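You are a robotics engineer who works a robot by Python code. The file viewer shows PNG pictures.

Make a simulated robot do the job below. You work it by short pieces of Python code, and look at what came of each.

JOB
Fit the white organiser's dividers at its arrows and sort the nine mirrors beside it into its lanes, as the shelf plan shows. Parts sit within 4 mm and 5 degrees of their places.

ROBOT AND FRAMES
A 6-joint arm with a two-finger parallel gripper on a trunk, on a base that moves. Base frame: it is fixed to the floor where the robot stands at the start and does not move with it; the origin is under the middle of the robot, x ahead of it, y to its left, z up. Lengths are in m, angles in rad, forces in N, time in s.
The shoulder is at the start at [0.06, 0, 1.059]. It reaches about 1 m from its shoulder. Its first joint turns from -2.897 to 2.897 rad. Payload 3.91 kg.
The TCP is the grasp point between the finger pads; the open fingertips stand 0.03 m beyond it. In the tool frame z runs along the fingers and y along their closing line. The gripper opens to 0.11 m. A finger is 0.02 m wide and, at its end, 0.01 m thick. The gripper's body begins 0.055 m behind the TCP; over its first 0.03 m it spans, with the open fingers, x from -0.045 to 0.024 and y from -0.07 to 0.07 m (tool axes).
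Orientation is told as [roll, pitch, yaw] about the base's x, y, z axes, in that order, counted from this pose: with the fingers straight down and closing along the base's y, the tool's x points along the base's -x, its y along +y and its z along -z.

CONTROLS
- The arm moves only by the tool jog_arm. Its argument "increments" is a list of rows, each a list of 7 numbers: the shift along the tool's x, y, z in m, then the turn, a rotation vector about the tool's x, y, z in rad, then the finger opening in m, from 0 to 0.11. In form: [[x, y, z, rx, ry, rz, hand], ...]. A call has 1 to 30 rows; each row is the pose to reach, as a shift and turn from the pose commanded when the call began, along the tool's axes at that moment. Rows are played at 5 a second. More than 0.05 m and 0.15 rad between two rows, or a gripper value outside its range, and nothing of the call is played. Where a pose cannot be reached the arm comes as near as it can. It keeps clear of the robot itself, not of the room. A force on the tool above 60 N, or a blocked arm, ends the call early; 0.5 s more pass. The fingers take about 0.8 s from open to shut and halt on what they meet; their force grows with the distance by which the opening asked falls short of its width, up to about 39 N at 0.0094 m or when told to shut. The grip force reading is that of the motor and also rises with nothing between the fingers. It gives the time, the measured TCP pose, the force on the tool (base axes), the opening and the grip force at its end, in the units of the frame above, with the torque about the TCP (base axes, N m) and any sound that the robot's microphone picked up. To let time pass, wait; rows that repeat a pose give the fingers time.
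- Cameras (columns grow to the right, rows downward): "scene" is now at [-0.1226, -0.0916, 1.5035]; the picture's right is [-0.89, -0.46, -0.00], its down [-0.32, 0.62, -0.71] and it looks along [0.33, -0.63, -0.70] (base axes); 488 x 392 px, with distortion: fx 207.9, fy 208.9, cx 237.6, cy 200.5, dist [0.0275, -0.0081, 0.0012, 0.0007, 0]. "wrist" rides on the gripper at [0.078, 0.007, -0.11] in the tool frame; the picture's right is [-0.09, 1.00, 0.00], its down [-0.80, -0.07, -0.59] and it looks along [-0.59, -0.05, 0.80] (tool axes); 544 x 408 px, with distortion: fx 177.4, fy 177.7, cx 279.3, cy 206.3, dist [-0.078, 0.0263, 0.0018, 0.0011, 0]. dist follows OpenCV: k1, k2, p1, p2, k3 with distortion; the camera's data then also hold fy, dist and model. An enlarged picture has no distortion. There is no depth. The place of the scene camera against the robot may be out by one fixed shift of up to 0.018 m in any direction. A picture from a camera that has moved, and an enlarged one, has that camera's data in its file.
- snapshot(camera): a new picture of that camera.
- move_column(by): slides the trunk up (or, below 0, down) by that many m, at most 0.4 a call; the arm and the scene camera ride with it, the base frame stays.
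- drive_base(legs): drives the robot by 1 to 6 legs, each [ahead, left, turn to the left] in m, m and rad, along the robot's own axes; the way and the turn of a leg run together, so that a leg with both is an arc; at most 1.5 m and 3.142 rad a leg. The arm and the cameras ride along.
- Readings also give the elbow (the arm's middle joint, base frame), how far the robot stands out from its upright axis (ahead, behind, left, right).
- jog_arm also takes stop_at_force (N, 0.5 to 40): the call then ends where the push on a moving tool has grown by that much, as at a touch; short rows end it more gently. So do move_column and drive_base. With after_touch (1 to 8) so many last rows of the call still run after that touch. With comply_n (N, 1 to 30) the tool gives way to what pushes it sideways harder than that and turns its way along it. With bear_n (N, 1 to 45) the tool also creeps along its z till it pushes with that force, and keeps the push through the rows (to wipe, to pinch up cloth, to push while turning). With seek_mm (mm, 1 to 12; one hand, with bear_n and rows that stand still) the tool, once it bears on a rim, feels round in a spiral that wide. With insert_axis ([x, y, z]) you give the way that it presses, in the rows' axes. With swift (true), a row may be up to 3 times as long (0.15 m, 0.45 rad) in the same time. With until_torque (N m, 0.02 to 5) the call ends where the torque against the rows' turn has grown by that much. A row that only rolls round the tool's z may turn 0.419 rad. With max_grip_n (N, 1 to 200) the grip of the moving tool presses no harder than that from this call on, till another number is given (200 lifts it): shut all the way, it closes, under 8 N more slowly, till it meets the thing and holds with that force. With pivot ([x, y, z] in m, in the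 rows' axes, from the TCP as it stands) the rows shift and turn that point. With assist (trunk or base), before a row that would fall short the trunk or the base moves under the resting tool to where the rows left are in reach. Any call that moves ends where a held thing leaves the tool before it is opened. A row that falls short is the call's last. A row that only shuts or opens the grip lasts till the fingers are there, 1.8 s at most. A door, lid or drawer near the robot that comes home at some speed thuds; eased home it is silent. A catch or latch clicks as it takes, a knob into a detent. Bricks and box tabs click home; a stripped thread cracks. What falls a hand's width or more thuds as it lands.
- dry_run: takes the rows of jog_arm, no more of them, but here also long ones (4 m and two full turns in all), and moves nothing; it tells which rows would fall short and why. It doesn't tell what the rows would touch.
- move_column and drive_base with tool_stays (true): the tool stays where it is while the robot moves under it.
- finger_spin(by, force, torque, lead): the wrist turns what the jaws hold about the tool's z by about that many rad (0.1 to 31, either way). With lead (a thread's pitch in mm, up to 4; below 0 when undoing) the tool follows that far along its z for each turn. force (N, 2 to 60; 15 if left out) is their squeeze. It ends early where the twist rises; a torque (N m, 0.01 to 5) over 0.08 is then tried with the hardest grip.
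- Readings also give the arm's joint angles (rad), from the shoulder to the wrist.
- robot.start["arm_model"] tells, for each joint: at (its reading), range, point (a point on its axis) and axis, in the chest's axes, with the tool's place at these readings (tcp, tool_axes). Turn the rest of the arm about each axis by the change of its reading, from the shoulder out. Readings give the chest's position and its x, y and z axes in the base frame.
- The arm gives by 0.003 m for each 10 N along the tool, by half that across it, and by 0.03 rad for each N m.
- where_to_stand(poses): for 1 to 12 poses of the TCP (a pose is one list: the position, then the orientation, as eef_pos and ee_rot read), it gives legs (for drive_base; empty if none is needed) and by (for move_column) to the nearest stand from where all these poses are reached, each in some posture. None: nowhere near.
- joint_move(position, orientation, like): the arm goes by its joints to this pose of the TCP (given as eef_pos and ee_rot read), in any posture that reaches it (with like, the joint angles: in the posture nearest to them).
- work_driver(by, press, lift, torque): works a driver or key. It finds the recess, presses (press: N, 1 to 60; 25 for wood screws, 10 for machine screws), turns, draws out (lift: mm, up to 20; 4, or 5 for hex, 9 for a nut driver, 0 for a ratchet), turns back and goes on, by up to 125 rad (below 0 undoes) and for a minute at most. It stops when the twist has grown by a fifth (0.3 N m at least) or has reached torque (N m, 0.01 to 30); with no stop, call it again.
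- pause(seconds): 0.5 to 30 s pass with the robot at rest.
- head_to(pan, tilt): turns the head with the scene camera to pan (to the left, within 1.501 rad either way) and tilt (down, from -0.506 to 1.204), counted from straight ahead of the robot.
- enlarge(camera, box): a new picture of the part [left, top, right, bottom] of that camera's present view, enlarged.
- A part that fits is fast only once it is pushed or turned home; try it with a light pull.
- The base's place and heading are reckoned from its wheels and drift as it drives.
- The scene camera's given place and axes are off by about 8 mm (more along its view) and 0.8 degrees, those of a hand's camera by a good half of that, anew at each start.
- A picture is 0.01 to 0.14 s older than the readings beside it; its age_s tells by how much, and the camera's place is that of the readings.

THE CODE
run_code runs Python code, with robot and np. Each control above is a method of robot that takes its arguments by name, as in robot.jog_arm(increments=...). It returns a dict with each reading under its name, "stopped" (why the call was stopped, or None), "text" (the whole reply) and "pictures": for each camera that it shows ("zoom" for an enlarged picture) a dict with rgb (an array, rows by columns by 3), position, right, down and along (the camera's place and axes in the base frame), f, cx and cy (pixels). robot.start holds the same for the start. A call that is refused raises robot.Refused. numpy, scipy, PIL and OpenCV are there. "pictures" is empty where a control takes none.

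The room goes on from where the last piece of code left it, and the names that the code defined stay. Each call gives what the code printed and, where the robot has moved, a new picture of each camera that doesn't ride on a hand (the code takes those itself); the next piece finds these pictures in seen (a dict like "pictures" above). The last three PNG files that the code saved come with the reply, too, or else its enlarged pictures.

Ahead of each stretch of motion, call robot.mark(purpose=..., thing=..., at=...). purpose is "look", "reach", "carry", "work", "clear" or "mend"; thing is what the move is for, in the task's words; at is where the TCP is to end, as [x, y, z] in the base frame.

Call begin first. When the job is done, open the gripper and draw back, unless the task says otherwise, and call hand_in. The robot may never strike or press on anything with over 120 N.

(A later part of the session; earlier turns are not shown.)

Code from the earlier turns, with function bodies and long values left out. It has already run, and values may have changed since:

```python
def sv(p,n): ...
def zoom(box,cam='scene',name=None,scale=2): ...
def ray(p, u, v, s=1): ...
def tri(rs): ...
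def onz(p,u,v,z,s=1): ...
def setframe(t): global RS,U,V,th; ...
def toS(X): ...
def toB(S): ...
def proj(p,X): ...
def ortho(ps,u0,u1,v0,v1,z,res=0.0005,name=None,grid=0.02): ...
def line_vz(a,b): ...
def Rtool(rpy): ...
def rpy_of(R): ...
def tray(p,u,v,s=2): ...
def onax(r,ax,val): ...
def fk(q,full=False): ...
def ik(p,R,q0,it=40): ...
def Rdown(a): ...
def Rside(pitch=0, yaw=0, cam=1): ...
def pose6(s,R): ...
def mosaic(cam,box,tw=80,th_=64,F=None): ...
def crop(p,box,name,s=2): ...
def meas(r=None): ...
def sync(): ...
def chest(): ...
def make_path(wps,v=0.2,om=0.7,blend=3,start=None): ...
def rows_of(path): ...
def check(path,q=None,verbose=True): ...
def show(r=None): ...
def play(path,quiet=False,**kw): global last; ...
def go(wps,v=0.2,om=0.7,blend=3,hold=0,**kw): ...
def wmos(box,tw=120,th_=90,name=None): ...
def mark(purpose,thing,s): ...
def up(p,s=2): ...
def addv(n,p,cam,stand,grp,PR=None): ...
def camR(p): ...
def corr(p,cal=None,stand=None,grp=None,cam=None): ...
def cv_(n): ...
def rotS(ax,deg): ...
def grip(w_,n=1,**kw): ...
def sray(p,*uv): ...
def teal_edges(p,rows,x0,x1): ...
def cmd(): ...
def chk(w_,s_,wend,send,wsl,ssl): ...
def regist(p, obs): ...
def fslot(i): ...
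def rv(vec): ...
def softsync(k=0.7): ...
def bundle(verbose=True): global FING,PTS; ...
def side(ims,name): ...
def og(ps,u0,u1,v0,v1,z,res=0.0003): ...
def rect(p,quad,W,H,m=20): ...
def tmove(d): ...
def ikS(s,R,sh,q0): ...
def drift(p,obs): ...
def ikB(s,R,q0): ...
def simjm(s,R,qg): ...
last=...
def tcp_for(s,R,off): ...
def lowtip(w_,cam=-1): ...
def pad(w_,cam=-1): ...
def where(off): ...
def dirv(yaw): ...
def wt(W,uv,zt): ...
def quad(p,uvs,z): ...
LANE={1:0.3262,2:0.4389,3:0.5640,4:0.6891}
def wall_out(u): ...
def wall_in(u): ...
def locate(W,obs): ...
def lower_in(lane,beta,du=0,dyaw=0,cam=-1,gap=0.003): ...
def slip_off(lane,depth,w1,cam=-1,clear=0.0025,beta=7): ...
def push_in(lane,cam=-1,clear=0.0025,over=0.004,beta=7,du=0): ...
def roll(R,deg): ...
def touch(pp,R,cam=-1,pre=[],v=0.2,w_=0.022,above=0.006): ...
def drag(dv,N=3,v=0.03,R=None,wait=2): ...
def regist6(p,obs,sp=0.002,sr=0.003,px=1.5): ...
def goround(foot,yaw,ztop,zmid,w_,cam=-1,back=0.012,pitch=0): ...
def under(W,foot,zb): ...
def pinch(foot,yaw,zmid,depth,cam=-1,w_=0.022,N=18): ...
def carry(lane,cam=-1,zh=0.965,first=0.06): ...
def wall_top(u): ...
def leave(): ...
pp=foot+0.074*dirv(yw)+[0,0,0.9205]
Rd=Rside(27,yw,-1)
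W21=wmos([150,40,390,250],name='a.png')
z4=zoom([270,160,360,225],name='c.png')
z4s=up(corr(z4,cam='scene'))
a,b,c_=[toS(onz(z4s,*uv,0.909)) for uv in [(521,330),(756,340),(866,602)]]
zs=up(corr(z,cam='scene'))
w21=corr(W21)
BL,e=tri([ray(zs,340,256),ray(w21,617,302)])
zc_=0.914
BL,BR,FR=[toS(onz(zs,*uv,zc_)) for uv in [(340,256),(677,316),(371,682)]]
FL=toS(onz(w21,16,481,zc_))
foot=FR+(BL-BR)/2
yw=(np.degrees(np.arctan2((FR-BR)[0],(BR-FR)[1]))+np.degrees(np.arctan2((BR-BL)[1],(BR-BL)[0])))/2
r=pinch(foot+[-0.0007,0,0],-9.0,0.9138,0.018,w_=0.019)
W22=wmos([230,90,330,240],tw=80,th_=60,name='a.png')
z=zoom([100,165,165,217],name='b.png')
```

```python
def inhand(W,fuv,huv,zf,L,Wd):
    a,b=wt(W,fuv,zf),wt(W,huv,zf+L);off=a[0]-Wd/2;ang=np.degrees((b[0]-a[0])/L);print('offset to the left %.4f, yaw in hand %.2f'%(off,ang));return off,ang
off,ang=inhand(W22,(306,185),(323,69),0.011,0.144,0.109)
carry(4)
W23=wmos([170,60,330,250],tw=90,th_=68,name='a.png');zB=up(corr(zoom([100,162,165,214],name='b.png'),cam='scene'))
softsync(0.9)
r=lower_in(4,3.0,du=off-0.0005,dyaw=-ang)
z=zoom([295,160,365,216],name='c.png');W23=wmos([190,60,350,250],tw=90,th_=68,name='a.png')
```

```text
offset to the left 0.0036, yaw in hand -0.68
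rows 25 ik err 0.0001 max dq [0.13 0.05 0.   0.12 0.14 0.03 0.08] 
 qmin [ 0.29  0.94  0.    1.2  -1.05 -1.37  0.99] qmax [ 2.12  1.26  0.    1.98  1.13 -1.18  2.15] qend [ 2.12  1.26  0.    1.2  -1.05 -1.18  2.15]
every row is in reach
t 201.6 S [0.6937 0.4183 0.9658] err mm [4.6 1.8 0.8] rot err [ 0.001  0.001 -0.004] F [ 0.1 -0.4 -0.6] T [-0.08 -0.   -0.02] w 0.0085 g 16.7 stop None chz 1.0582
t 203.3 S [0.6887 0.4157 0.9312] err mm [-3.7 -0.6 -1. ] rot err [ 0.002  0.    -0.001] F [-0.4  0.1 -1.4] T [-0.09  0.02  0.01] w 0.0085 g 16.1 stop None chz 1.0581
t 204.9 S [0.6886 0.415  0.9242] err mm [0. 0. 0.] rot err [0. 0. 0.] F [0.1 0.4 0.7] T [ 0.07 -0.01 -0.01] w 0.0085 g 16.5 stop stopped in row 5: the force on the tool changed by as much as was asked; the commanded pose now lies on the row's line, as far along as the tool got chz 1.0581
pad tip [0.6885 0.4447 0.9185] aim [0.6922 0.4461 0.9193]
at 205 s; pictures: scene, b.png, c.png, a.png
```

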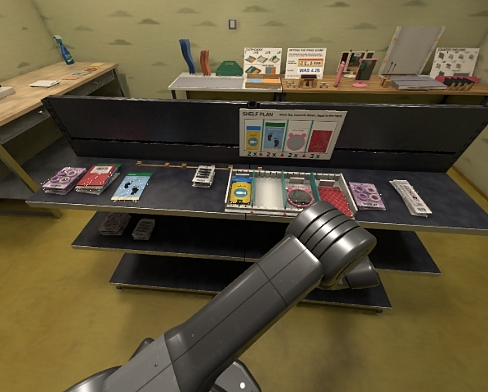

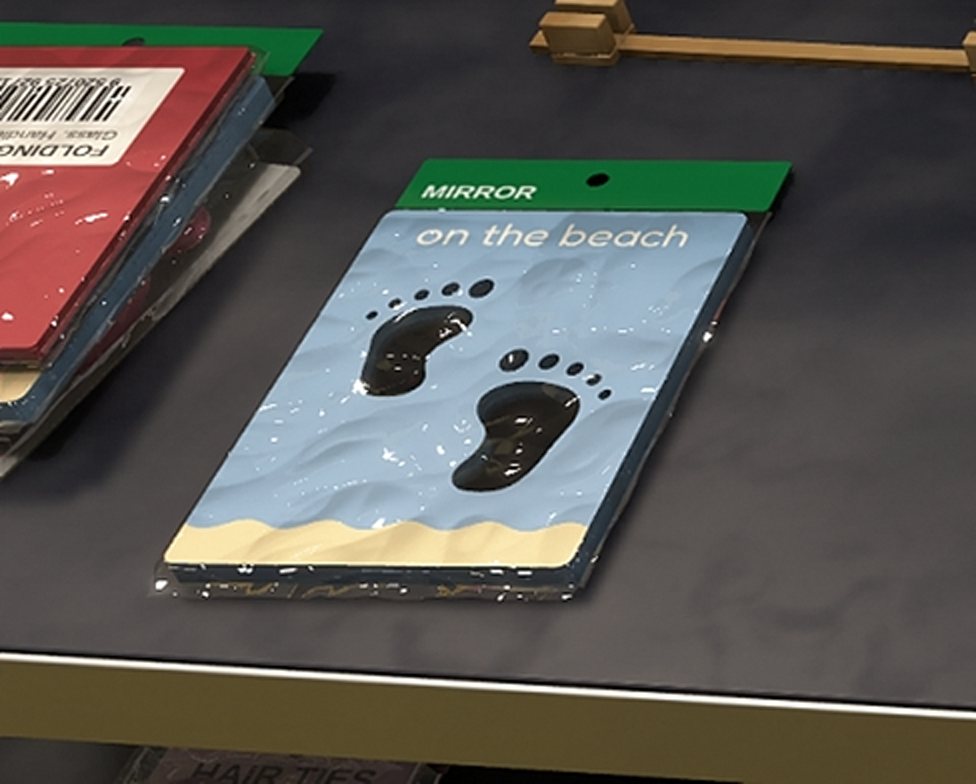

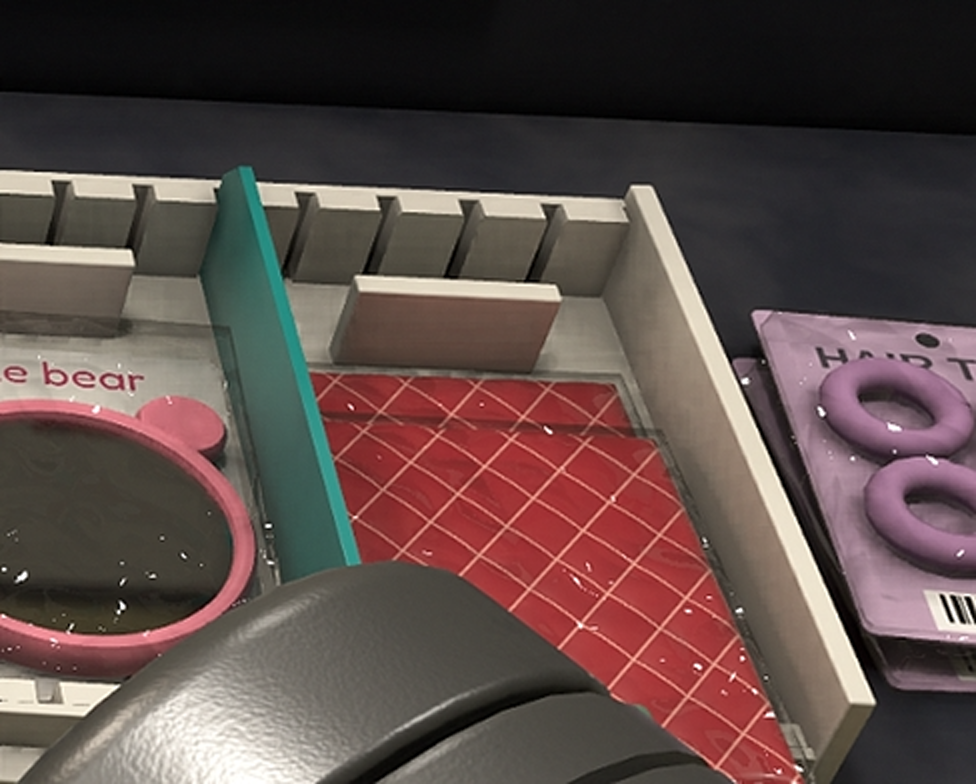

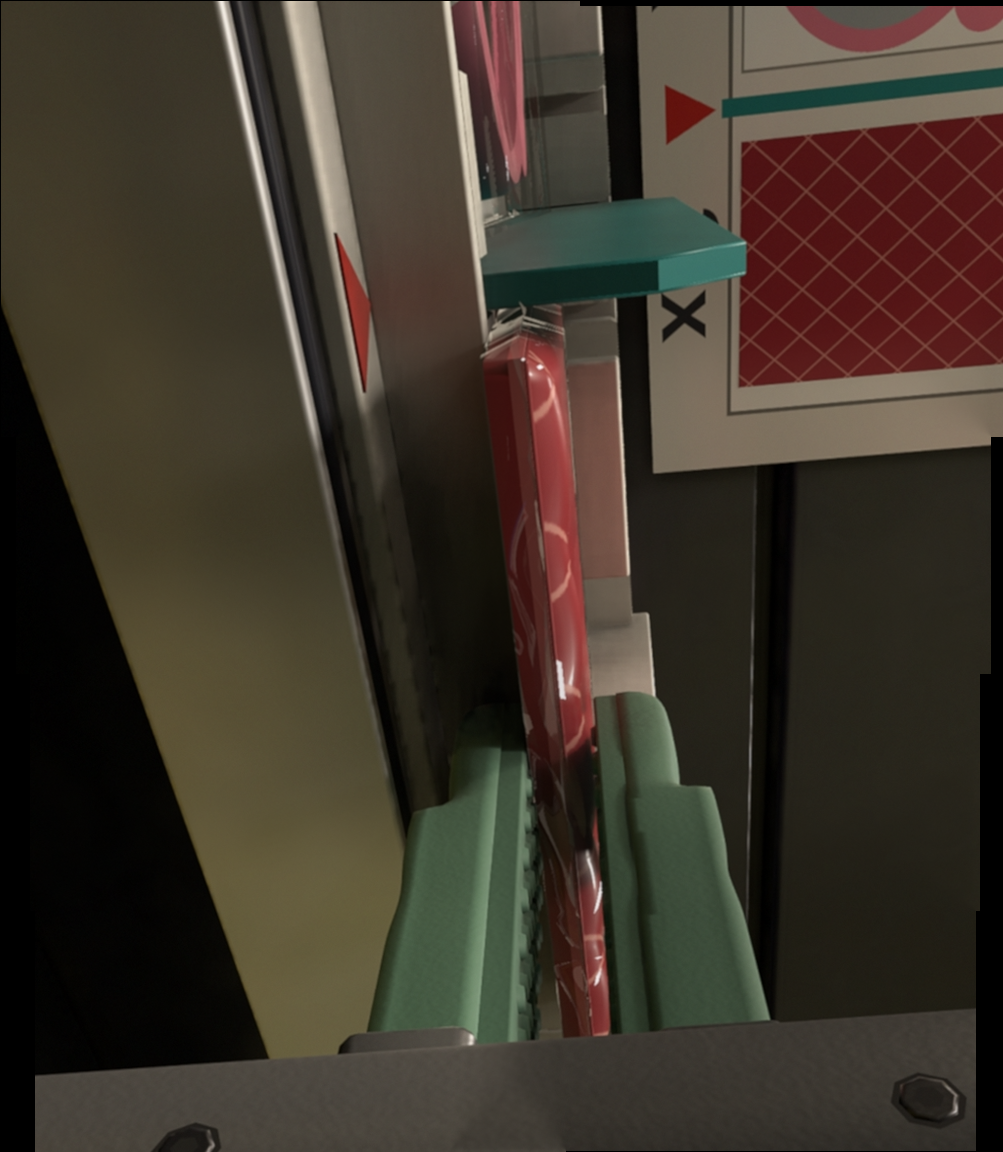

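```python
zs=up(corr(z,cam='scene'))
a,b,c_=toS(onz(zs,323,421,0.9175)),toS(onz(zs,652,440,0.9175)),toS(onz(zs,799,778,0.9235));print(a,b,c_)
du=0.6886-((b[0]+c_[0])/2-0.0545);print(du)
go([(cmd()+[np.clip(du,0,0.004),0.0005,0.0006],None,0)],v=0.015,blend=1)
mark('work','red mirror',[LANE[4],0.437,0.942])
slip_off(4,0.019,0.0148,clear=0.003)
z=zoom([295,160,365,216],name='c.png');W23=wmos([190,60,350,250],tw=90,th_=68,name='a.png')
```

```text
[0.6455 0.5744 0.9175] [0.7399 0.5734 0.9175] [0.7392 0.4364 0.9235]
0.0035292851794177516
t 205.5 S [0.6928 0.4158 0.9239] err mm [ 0.6  0.4 -0.9] rot err [-0.     0.002  0.002] F [-0.8 -1.1  0.8] T [0.02 0.03 0.02] w 0.0085 g 16.6 stop None chz 1.0582
t 206.1 S [0.6918 0.4172 0.924 ] err mm [-0.3  1.7 -0.8] rot err [-0.007  0.001  0.   ] F [ 0.2  0.1 -0.8] T [-0.01 -0.02 -0.01] w 0.0146 g 0.1 stop None chz 1.0581
t 207.8 S [0.6901 0.3866 0.9432] err mm [1.1 0.4 0.6] rot err [-0.005  0.     0.002] F [ 0.3 -0.1  0.2] T [-0.02  0.01  0.01] w 0.0146 g 0.1 stop None chz 1.0581
pad tip [0.6902 0.4154 0.9322]
at 208 s; pictures: scene, c.png, a.png
```

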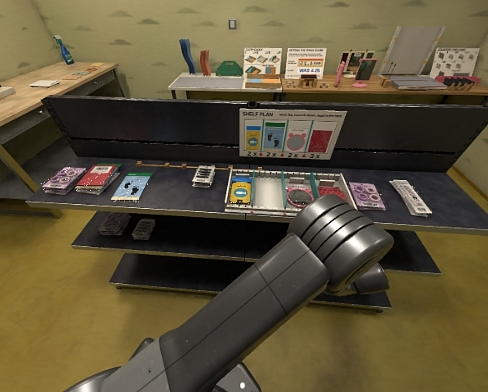

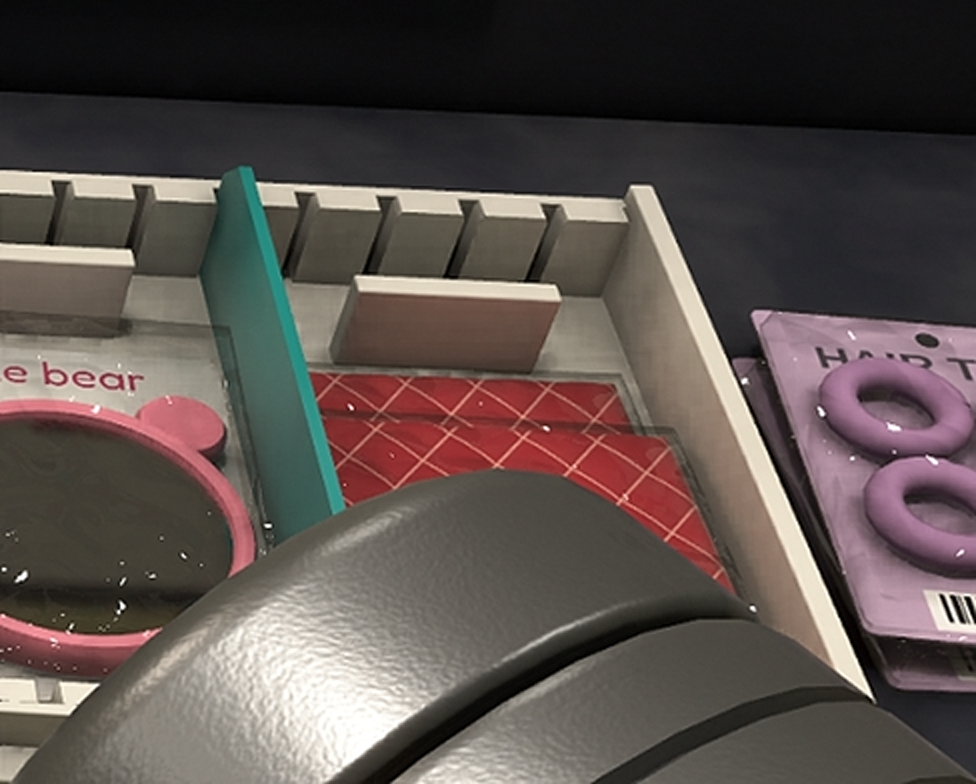

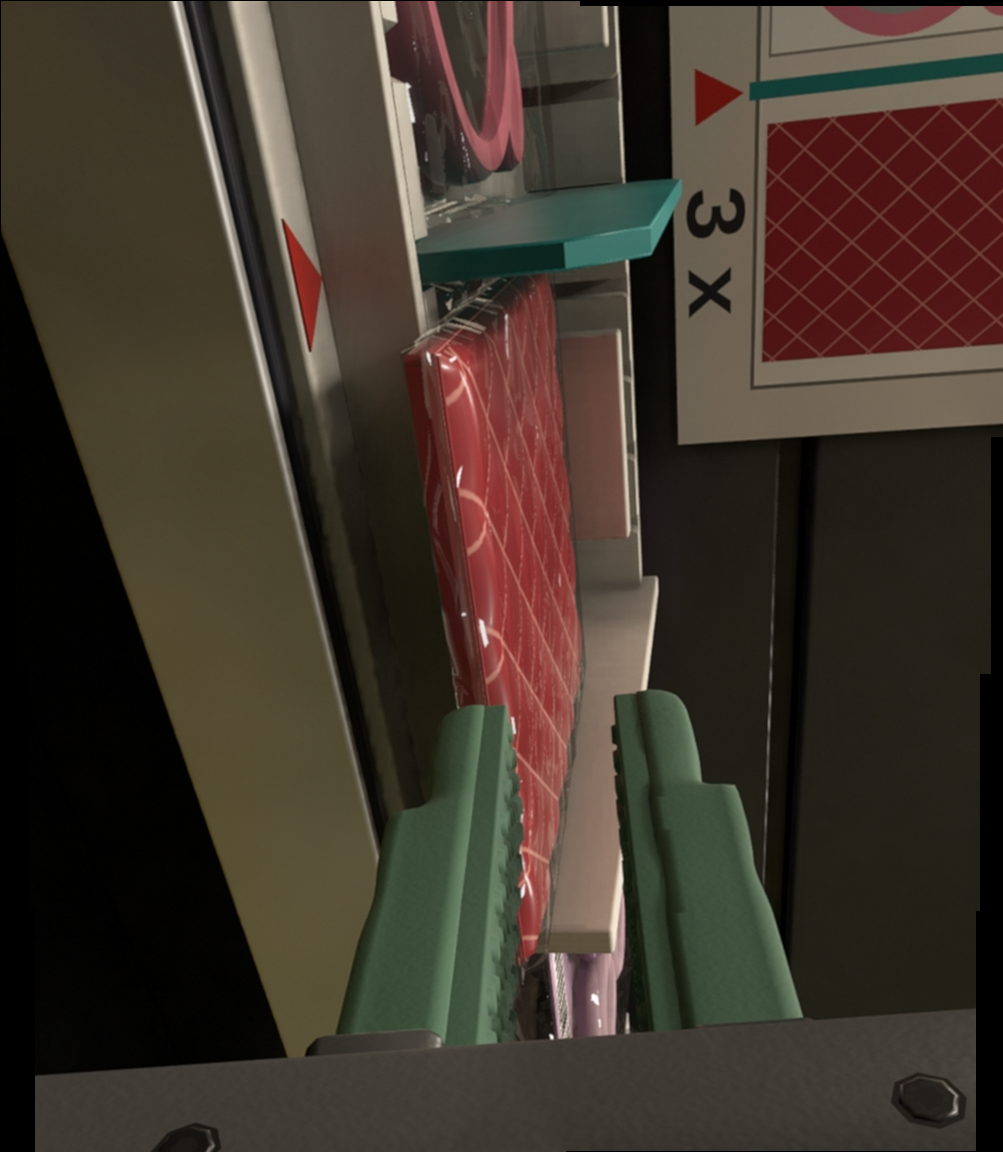

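```python
push_in(4,clear=0.0025,over=0.0035,du=-0.001)
z=zoom([295,160,365,216],name='c.png');W23=wmos([190,60,350,250],tw=90,th_=68,name='a.png')
QB=quad(zB,[(161,563),(574,567),(751,212),(388,210)],0.9085)
quad(zB,[(393,209),(767,211),(793,162),(427,158)],0.904)
```

```text
t 210.3 S [0.6886 0.4361 0.9414] err mm [ 0.7  0.7 -0.6] rot err [-0.004  0.     0.004] F [-0.4 -0.2  0.6] T [ 0.01 -0.01 -0.02] w 0.0146 g 0.0 stop None chz 1.0581
pad tip [0.6886 0.465  0.9304] wall in 0.4608545
foot [-0.139   0.4666  0.9085] head [-0.149   0.6189  0.9085] len 0.1526 wid 0.1111 yaw 3.73 3.78
foot [-0.1499  0.625   0.904 ] head [-0.1511  0.65    0.904 ] len 0.0250 wid 0.1148 yaw 2.61 3.63
at 210 s; pictures: scene, c.png, a.png
```

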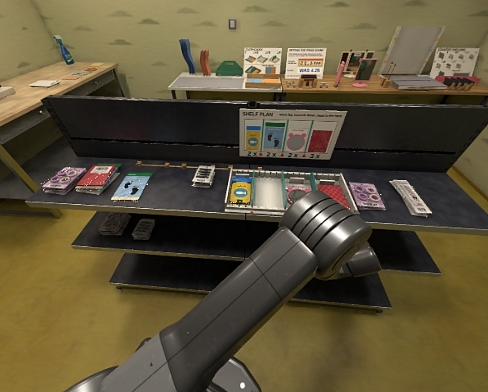

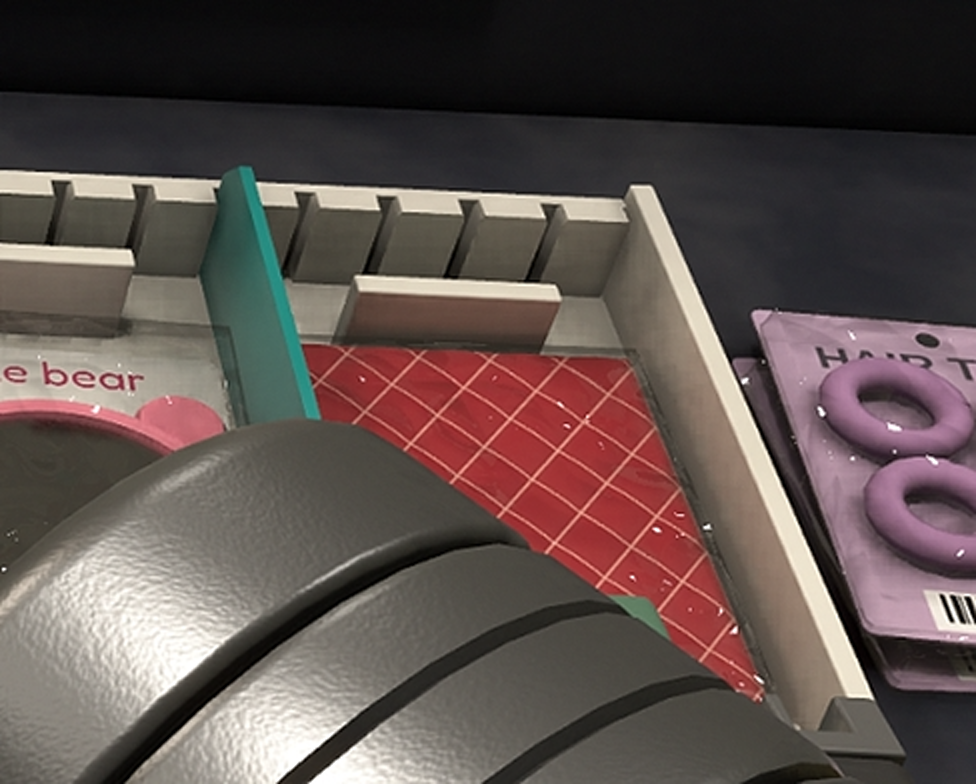

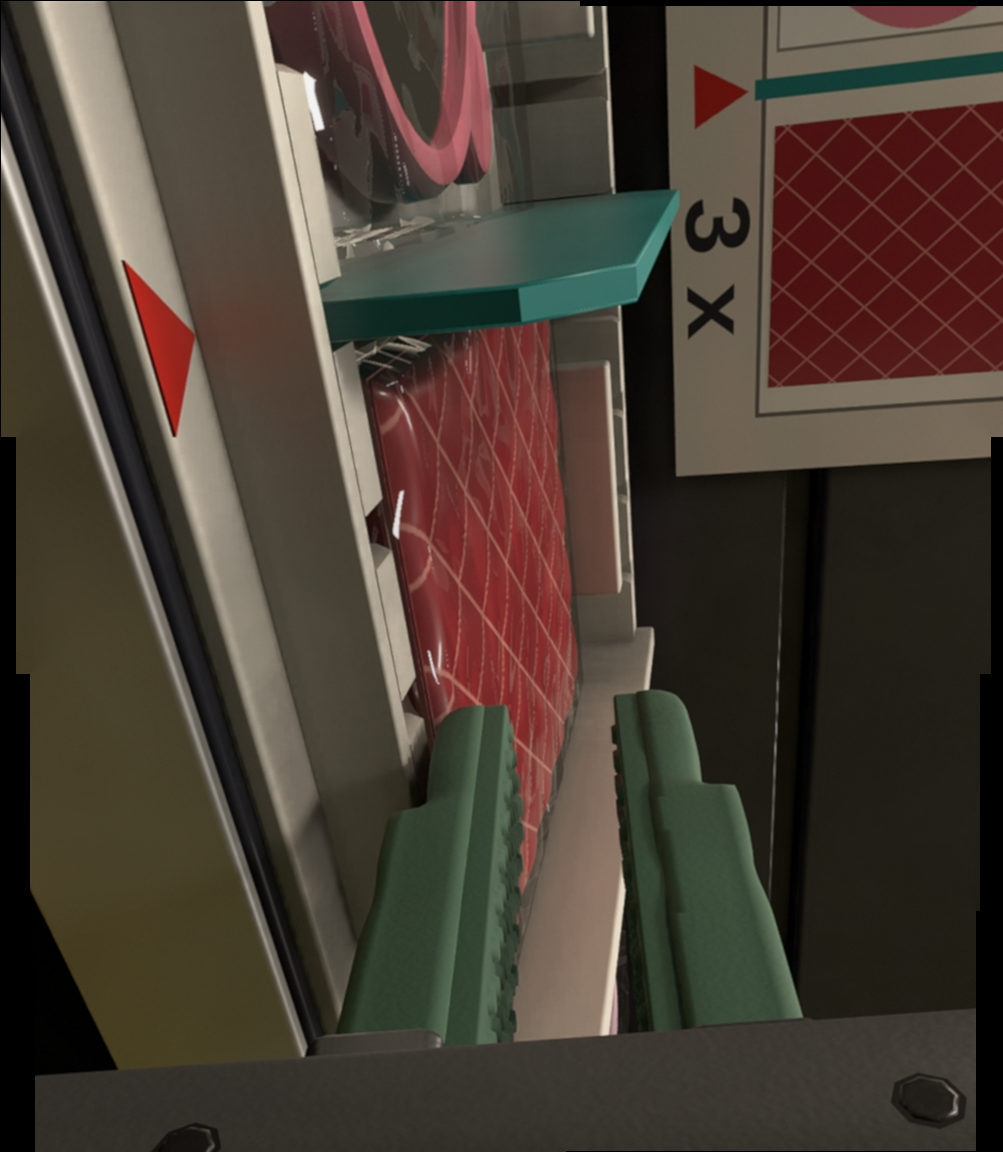

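```python
zs=up(corr(z,cam='scene'));print('red 2',[toS(onz(zs,*uv,0.9175)) for uv in [(303,344),(631,360),(763,700)]])
softsync(0.6);THING='beach mirror'
foot=np.array([-0.139,0.4666,0]);yw=3.75
pp=foot+0.068*dirv(yw)+[0,0,0.9115];Rd=Rside(29,yw,-1)
mark('reach',THING,tcp_for(pp,Rd,lowtip(0.022)))
r=touch(pp,Rd,pre=[leave(),([0.25,0.42,0.985],Rside(10,1,-1),0.022),([-0.07,0.485,0.99],Rside(24,3,-1),0.022)],v=0.23,above=0.008)
if r['stopped']:
    mark('work',THING,cmd()-0.057*dirv(yw))
    drag(-0.057*dirv(yw),v=0.04)
z=zoom([100,165,165,217],name='b.png');W21=wmos([130,40,370,250],name='a.png');z4=zoom([270,160,360,225],name='c.png')
```

```text
red 2 [array([0.646 , 0.6094, 0.9175]), array([0.7432, 0.6095, 0.9175]), array([0.7418, 0.4696, 0.9175])]
rows 23 ik err 0.0001 max dq [0.13 0.06 0.   0.13 0.24 0.1  0.24] 
 qmin [ 0.61  0.79  0.    1.17 -1.13 -1.13  0.29] qmax [ 2.12  1.26  0.    1.98  1.54 -0.44  2.2 ] qend [ 0.61  0.96  0.    1.2   1.52 -0.44  0.31]
t 216.0 S [-0.1446  0.5186  0.949 ] err mm [-2.1 -1.3 -2. ] rot err [-0.    -0.003  0.001] F [-0.3  0.3  0. ] T [-0.01  0.02  0.01] w 0.0206 g 0.1 stop None chz 1.058
t 217.5 S [-0.1415  0.5194  0.943 ] err mm [0. 0. 0.] rot err [0. 0. 0.] F [0.3 1.1 3.7] T [0.06 0.03 0.  ] w 0.0226 g 0.0 stop stopped in row 5: the force on the tool changed by as much as was asked; the commanded pose now lies on the row's line, as far along as the tool got chz 1.058
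tip [-0.1425  0.5341  0.9116]
t 219.9 S [-0.1383  0.4616  0.9431] err mm [-0.5 -0.9  0.1] rot err [-0.007 -0.002  0.001] F [-0.  -0.9  3.7] T [ 0.04 -0.01 -0.03] w 0.0226 g 0.0 stop None chz 1.058
at 220 s; pictures: scene, b.png, a.png, c.png
```

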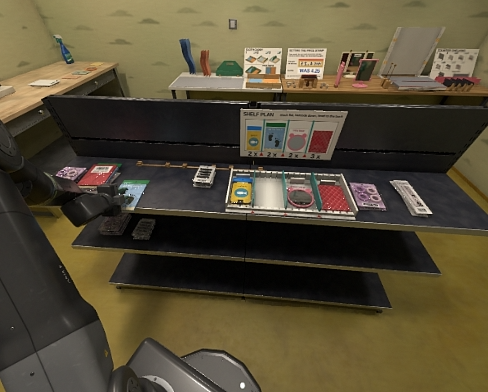

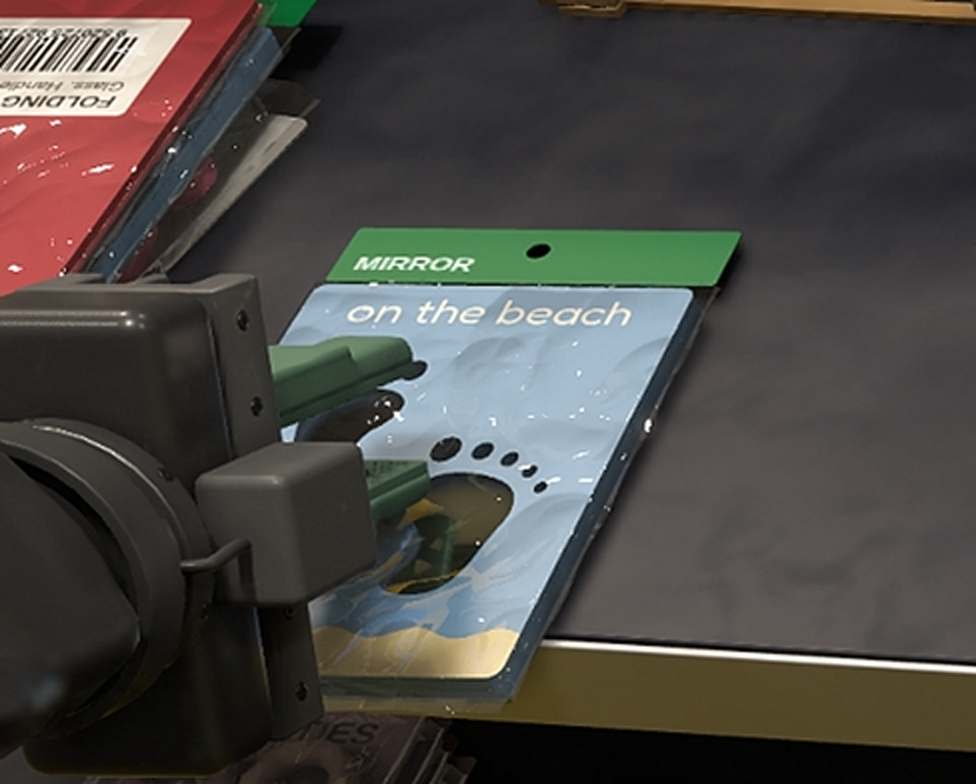

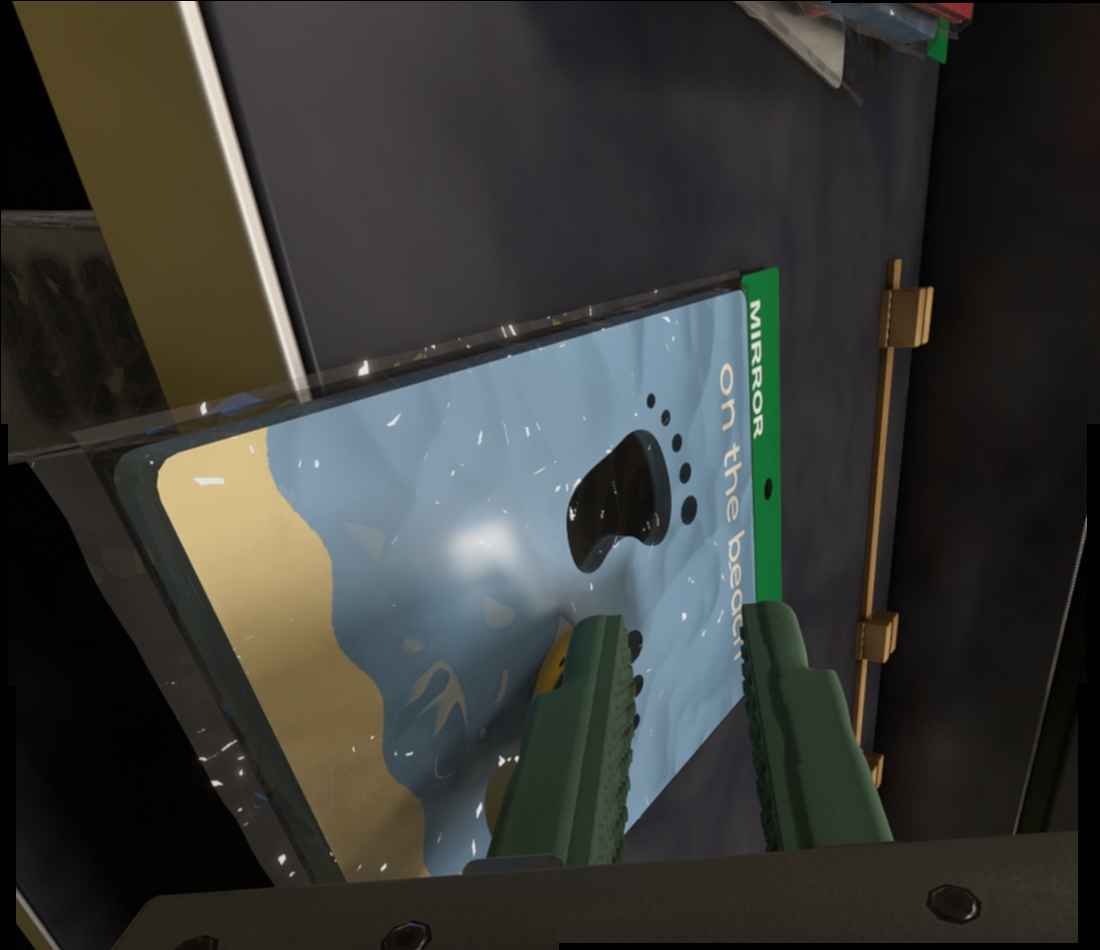

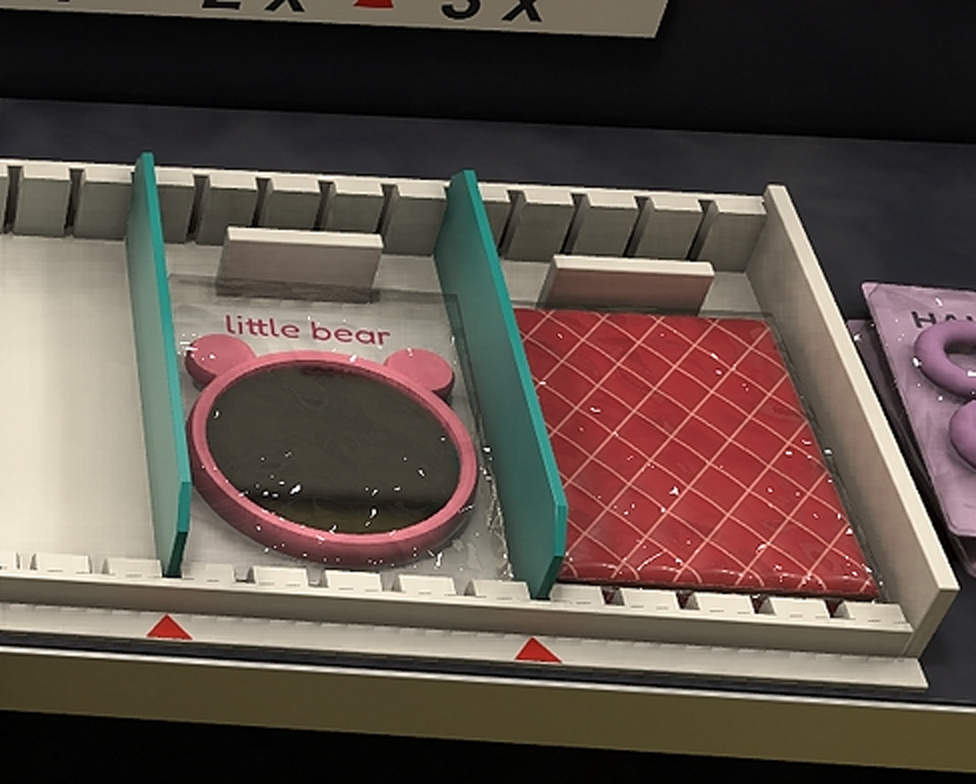

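```python
zs=up(corr(z,cam='scene'));w21=corr(W21)
BL,e=tri([ray(zs,360,228),ray(w21,778,267)]);print(toS(BL),e)
zc_=BL[2]
BL,BR=[toS(onz(zs,*uv,zc_)) for uv in [(360,228),(742,232)]];FR=toS(onz(zs,500,679,zc_+0.0045));FL=toS(onz(w21,150,462,zc_+0.0045));print(BL,BR,FR,FL)
foot=(FR+FL)/2;foot[2]=0;h=(BL+BR)/2;yw=np.degrees(np.arctan2((foot-h)[0],(h-foot)[1]));print(foot,yw,np.degrees(np.arctan2((BR-BL)[1],(BR-BL)[0])))
assert abs(yw-3.75)<1
yw=(yw+3.75)/2
mark('reach',THING,foot-0.008*dirv(yw)+[0,0,0.905])
softsync(0.6)
goround(foot,yw,0.911,0.905,0.022,back=0.014)
print(where([0,0,0.03]))
assert abs(where([0,0,0.03])[2]-0.905)<0.003
r=pinch(foot,yw,0.9053,min(0.023,0.4305-foot[1]),N=20)
W22=wmos([230,90,330,240],tw=80,th_=60,name='a.png');z=zoom([100,165,165,217],name='b.png')
```

```text
[-0.2059  0.5907  0.9022] 0.00026107693258646146
[-0.2062  0.5911  0.9022] [-0.0919  0.5984  0.9022] [-0.0819  0.4141  0.9067] [-0.1925  0.4087  0.9067]
[-0.1372  0.4114  0.    ] 3.69820590908844 3.6906447460122656
t 221.9 S [-0.1335  0.3666  0.904 ] err mm [ 0.8 -0.9 -1. ] rot err [-0.006  0.005 -0.005] F [-0.1 -0.2  0.4] T [ 0.04  0.01 -0.02] w 0.023 g 0.1 stop None chz 1.0586
[-0.1353  0.3965  0.9038]
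t 223.9 S [-0.1372  0.4016  0.9066] err mm [-0.8  1.   1.3] rot err [-0.002 -0.003  0.003] F [-1.  -0.8 -0.7] T [-0.01  0.03 -0.02] w 0.023 g 0.1 stop None chz 1.0586
t 225.5 S [-0.1367  0.4016  0.9062] err mm [-0.2  1.1  0.9] rot err [ 0.    -0.003  0.003] F [-0.2  0.1  0.2] T [-0.03  0.04  0.03] w 0.0084 g 27.4 stop None chz 1.0585
tips [-0.1387  0.4316  0.9062]
at 226 s; pictures: scene, a.png, b.png
```

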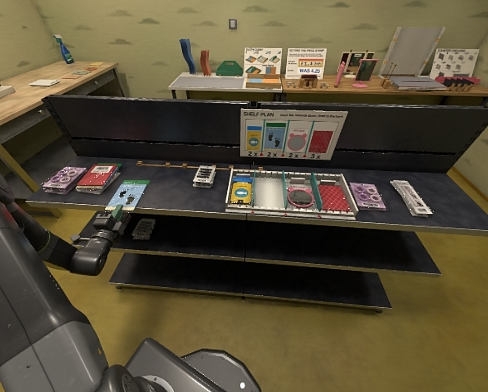

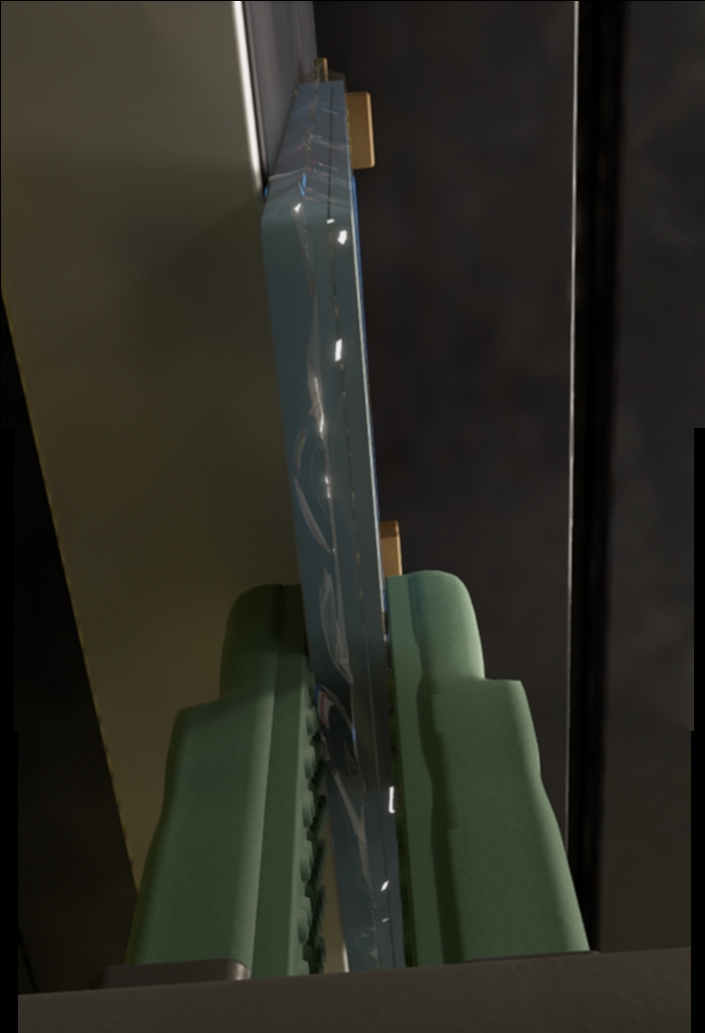

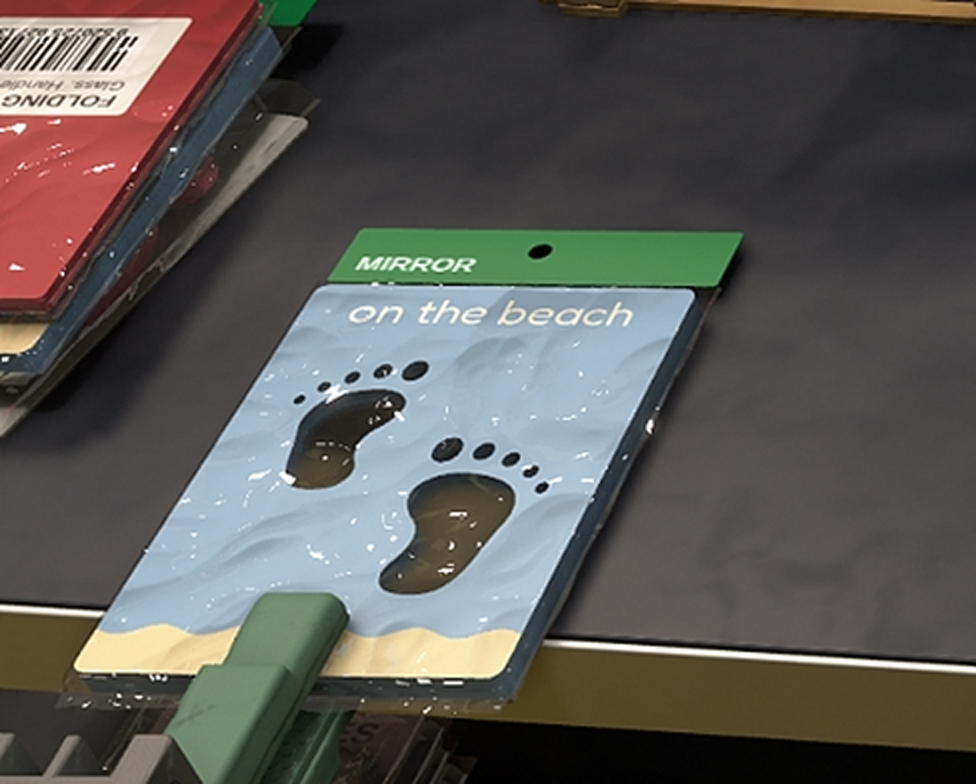

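```python
off,ang=inhand(W22,(330,199),(333,81),0.012,0.147,0.110)
carry(2)
W23=wmos([170,60,330,250],tw=90,th_=68,name='a.png');z=zoom([235,155,305,211],name='b.png');zA=up(corr(zoom([70,155,130,203],name='c.png'),cam='scene'))
```

```text
offset to the left 0.0016, yaw in hand -1.03
rows 19 ik err 0.0001 max dq [0.12 0.05 0.   0.07 0.12 0.03 0.05] 
 qmin [ 0.36  0.94  0.    1.56 -0.56 -1.38  1.22] qmax [ 1.72  1.17  0.    2.    0.82 -1.21  1.72] qend [ 1.72  1.05  0.    1.8  -0.56 -1.33  1.72]
every row is in reach
t 230.3 S [0.4367 0.4171 0.9631] err mm [-2.2  0.6 -1.9] rot err [ 0.004  0.005 -0.001] F [-0.3 -0.9 -1.5] T [-0.1   0.03  0.03] w 0.0084 g 26.9 stop None chz 1.0586
at 230 s; pictures: scene, a.png, b.png, c.png
```

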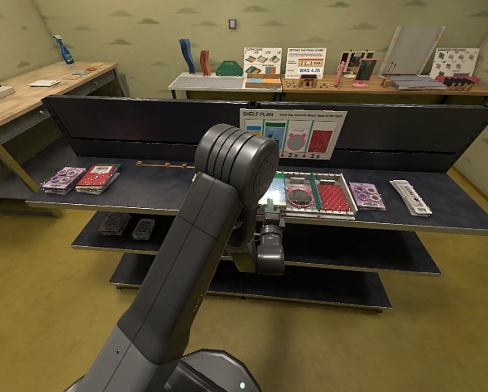

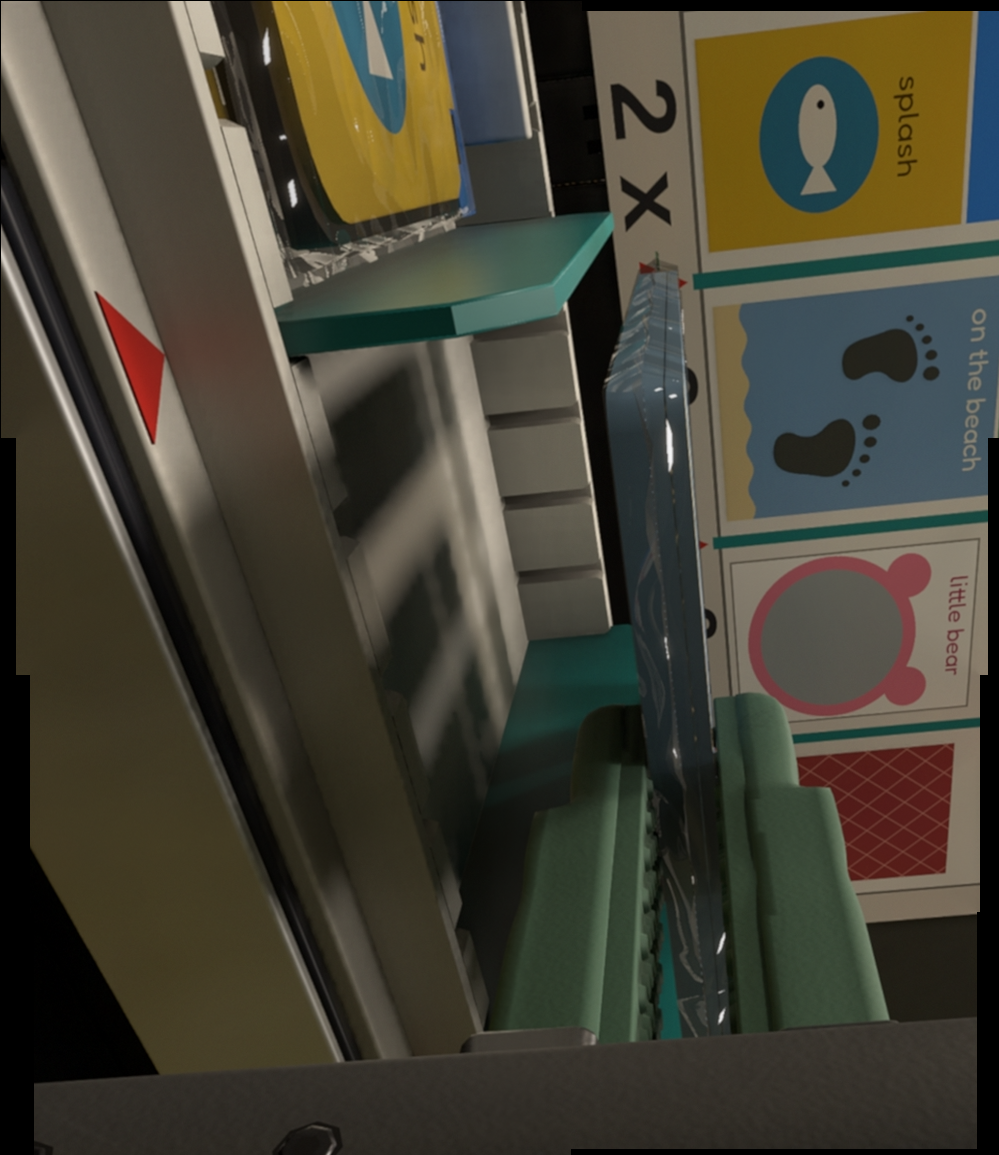

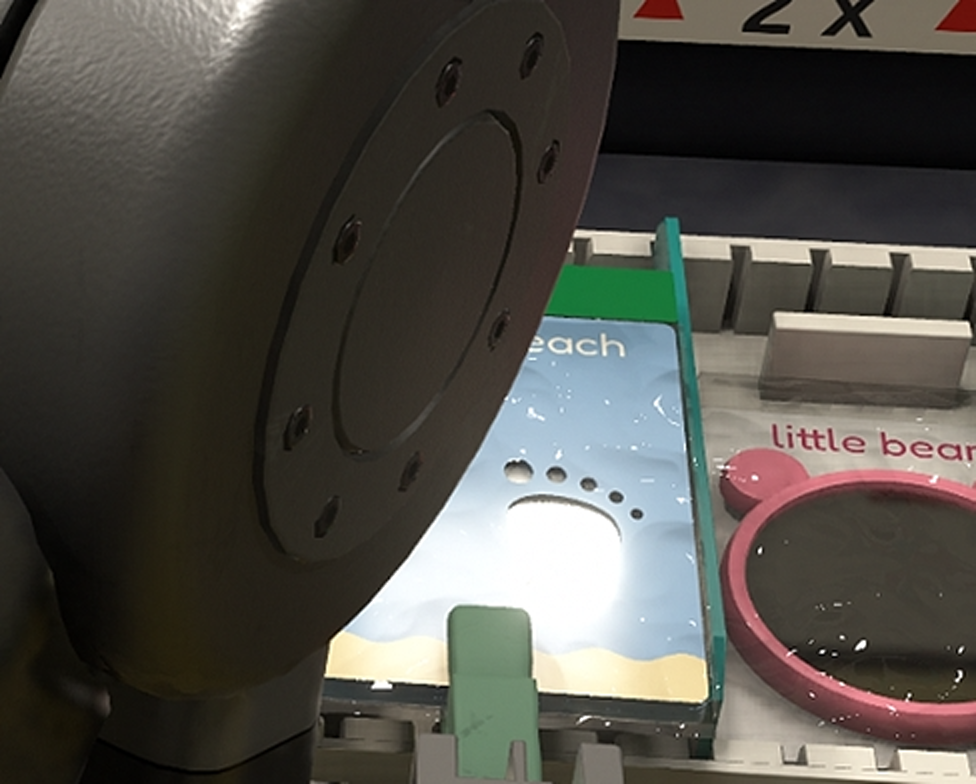

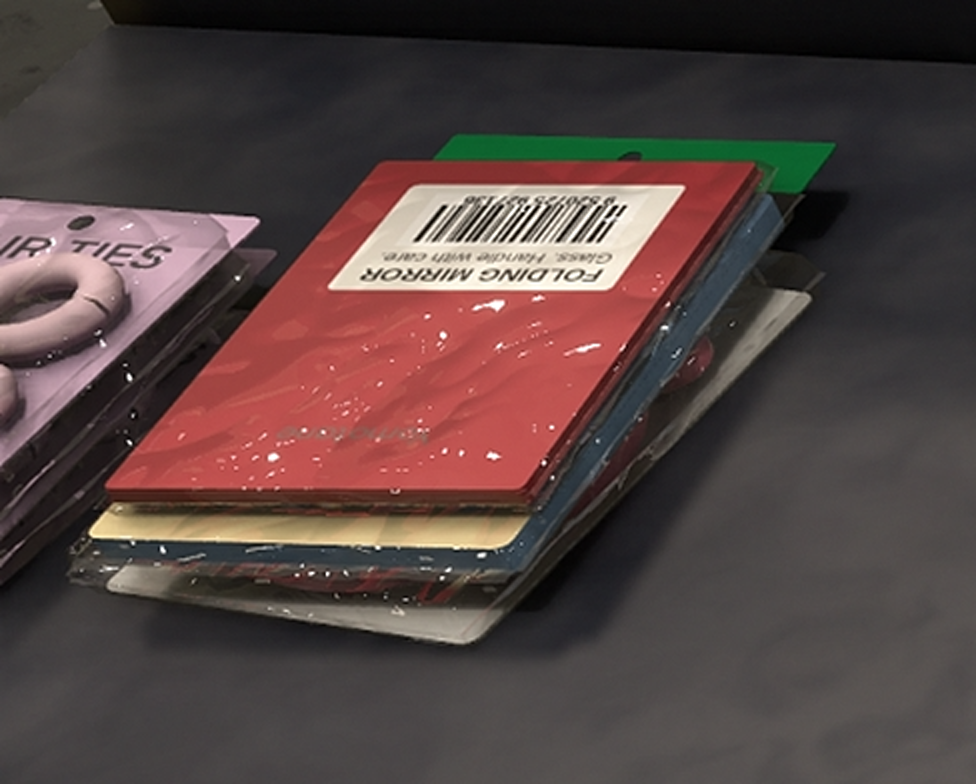

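```python
zs=up(corr(z,cam='scene'))
print('right edge',toS(onz(zs,675,332,0.967)),toS(onz(zs,707,692,0.967)),'header',toS(onz(zs,673,271,0.963)),'foot edge',toS(onz(zs,328,678,0.967)),toS(onz(zs,698,702,0.967)))
print('divider top',toS(onz(zs,672,219,0.951)),toS(onz(zs,719,636,0.951)))
P,Rt=locate(W23,[('a1L',(96,292)),('a1R',(153,443)),([0.3572,0.6354,0.9311],(526,139))])
```

```text
right edge [0.4956 0.5768 0.967 ] [0.4931 0.431  0.967 ] header [0.4981 0.611  0.963 ] foot edge [0.397  0.4284 0.967 ] [0.4906 0.4273 0.967 ]
divider top [0.5026 0.6533 0.951 ] [0.5018 0.4681 0.951 ]
TCP [0.4373 0.417  0.9635] minus reading [ 0.6 -0.1  0.4] z axis [0.0073 1.     0.0024] x axis [-1.      0.0073  0.0054] res px 1.1
at 230 s; pictures: none, as the robot has not moved
```

```python
softsync(0.9)
r=lower_in(2,6.0,du=-0.001,dyaw=0.6)
z=zoom([235,155,305,211],name='b.png')
assert r['stopped'] and abs(where(pad(last['width']))[2]-0.9193)<0.003
mark('work',THING,[LANE[2],0.437,0.941])
slip_off(2,0.021,0.0152,clear=0.003)
z=zoom([235,155,305,211],name='c.png');W23=wmos([190,60,350,250],tw=90,th_=68,name='a.png')
```

```text
t 231.4 S [0.439  0.4167 0.9352] err mm [ 0.9 -1.2  1.6] rot err [-0.002 -0.002 -0.004] F [ 0.3  0.4 -1.6] T [-0.07 -0.02  0.02] w 0.0084 g 27.0 stop None chz 1.0587
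t 233.0 S [0.4385 0.4177 0.9269] err mm [0. 0. 0.] rot err [0. 0. 0.] F [-0.8  0.4  0. ] T [-0.09  0.08  0.01] w 0.0084 g 26.9 stop stopped in row 5: the force on the tool changed by as much as was asked; the commanded pose now lies on the row's line, as far along as the tool got chz 1.0586
pad tip [0.4385 0.4471 0.9196] aim [0.4379 0.4473 0.9192]
t 233.5 S [0.4389 0.4172 0.9274] err mm [ 0.3 -0.5  0.5] rot err [-0.002 -0.    -0.   ] F [ 0.2 -0.5  0.3] T [ 0.03 -0.01  0.  ] w 0.0153 g 0.0 stop None chz 1.0587
t 234.9 S [0.44   0.3849 0.9428] err mm [ 1.2 -1.1  0.9] rot err [0.001 0.001 0.005] F [-0.5 -0.5  0.3] T [ 0.    0.01 -0.02] w 0.0153 g 0.1 stop None chz 1.0586
pad tip [0.44   0.4138 0.9316]
at 235 s; pictures: scene, b.png, c.png, a.png
```

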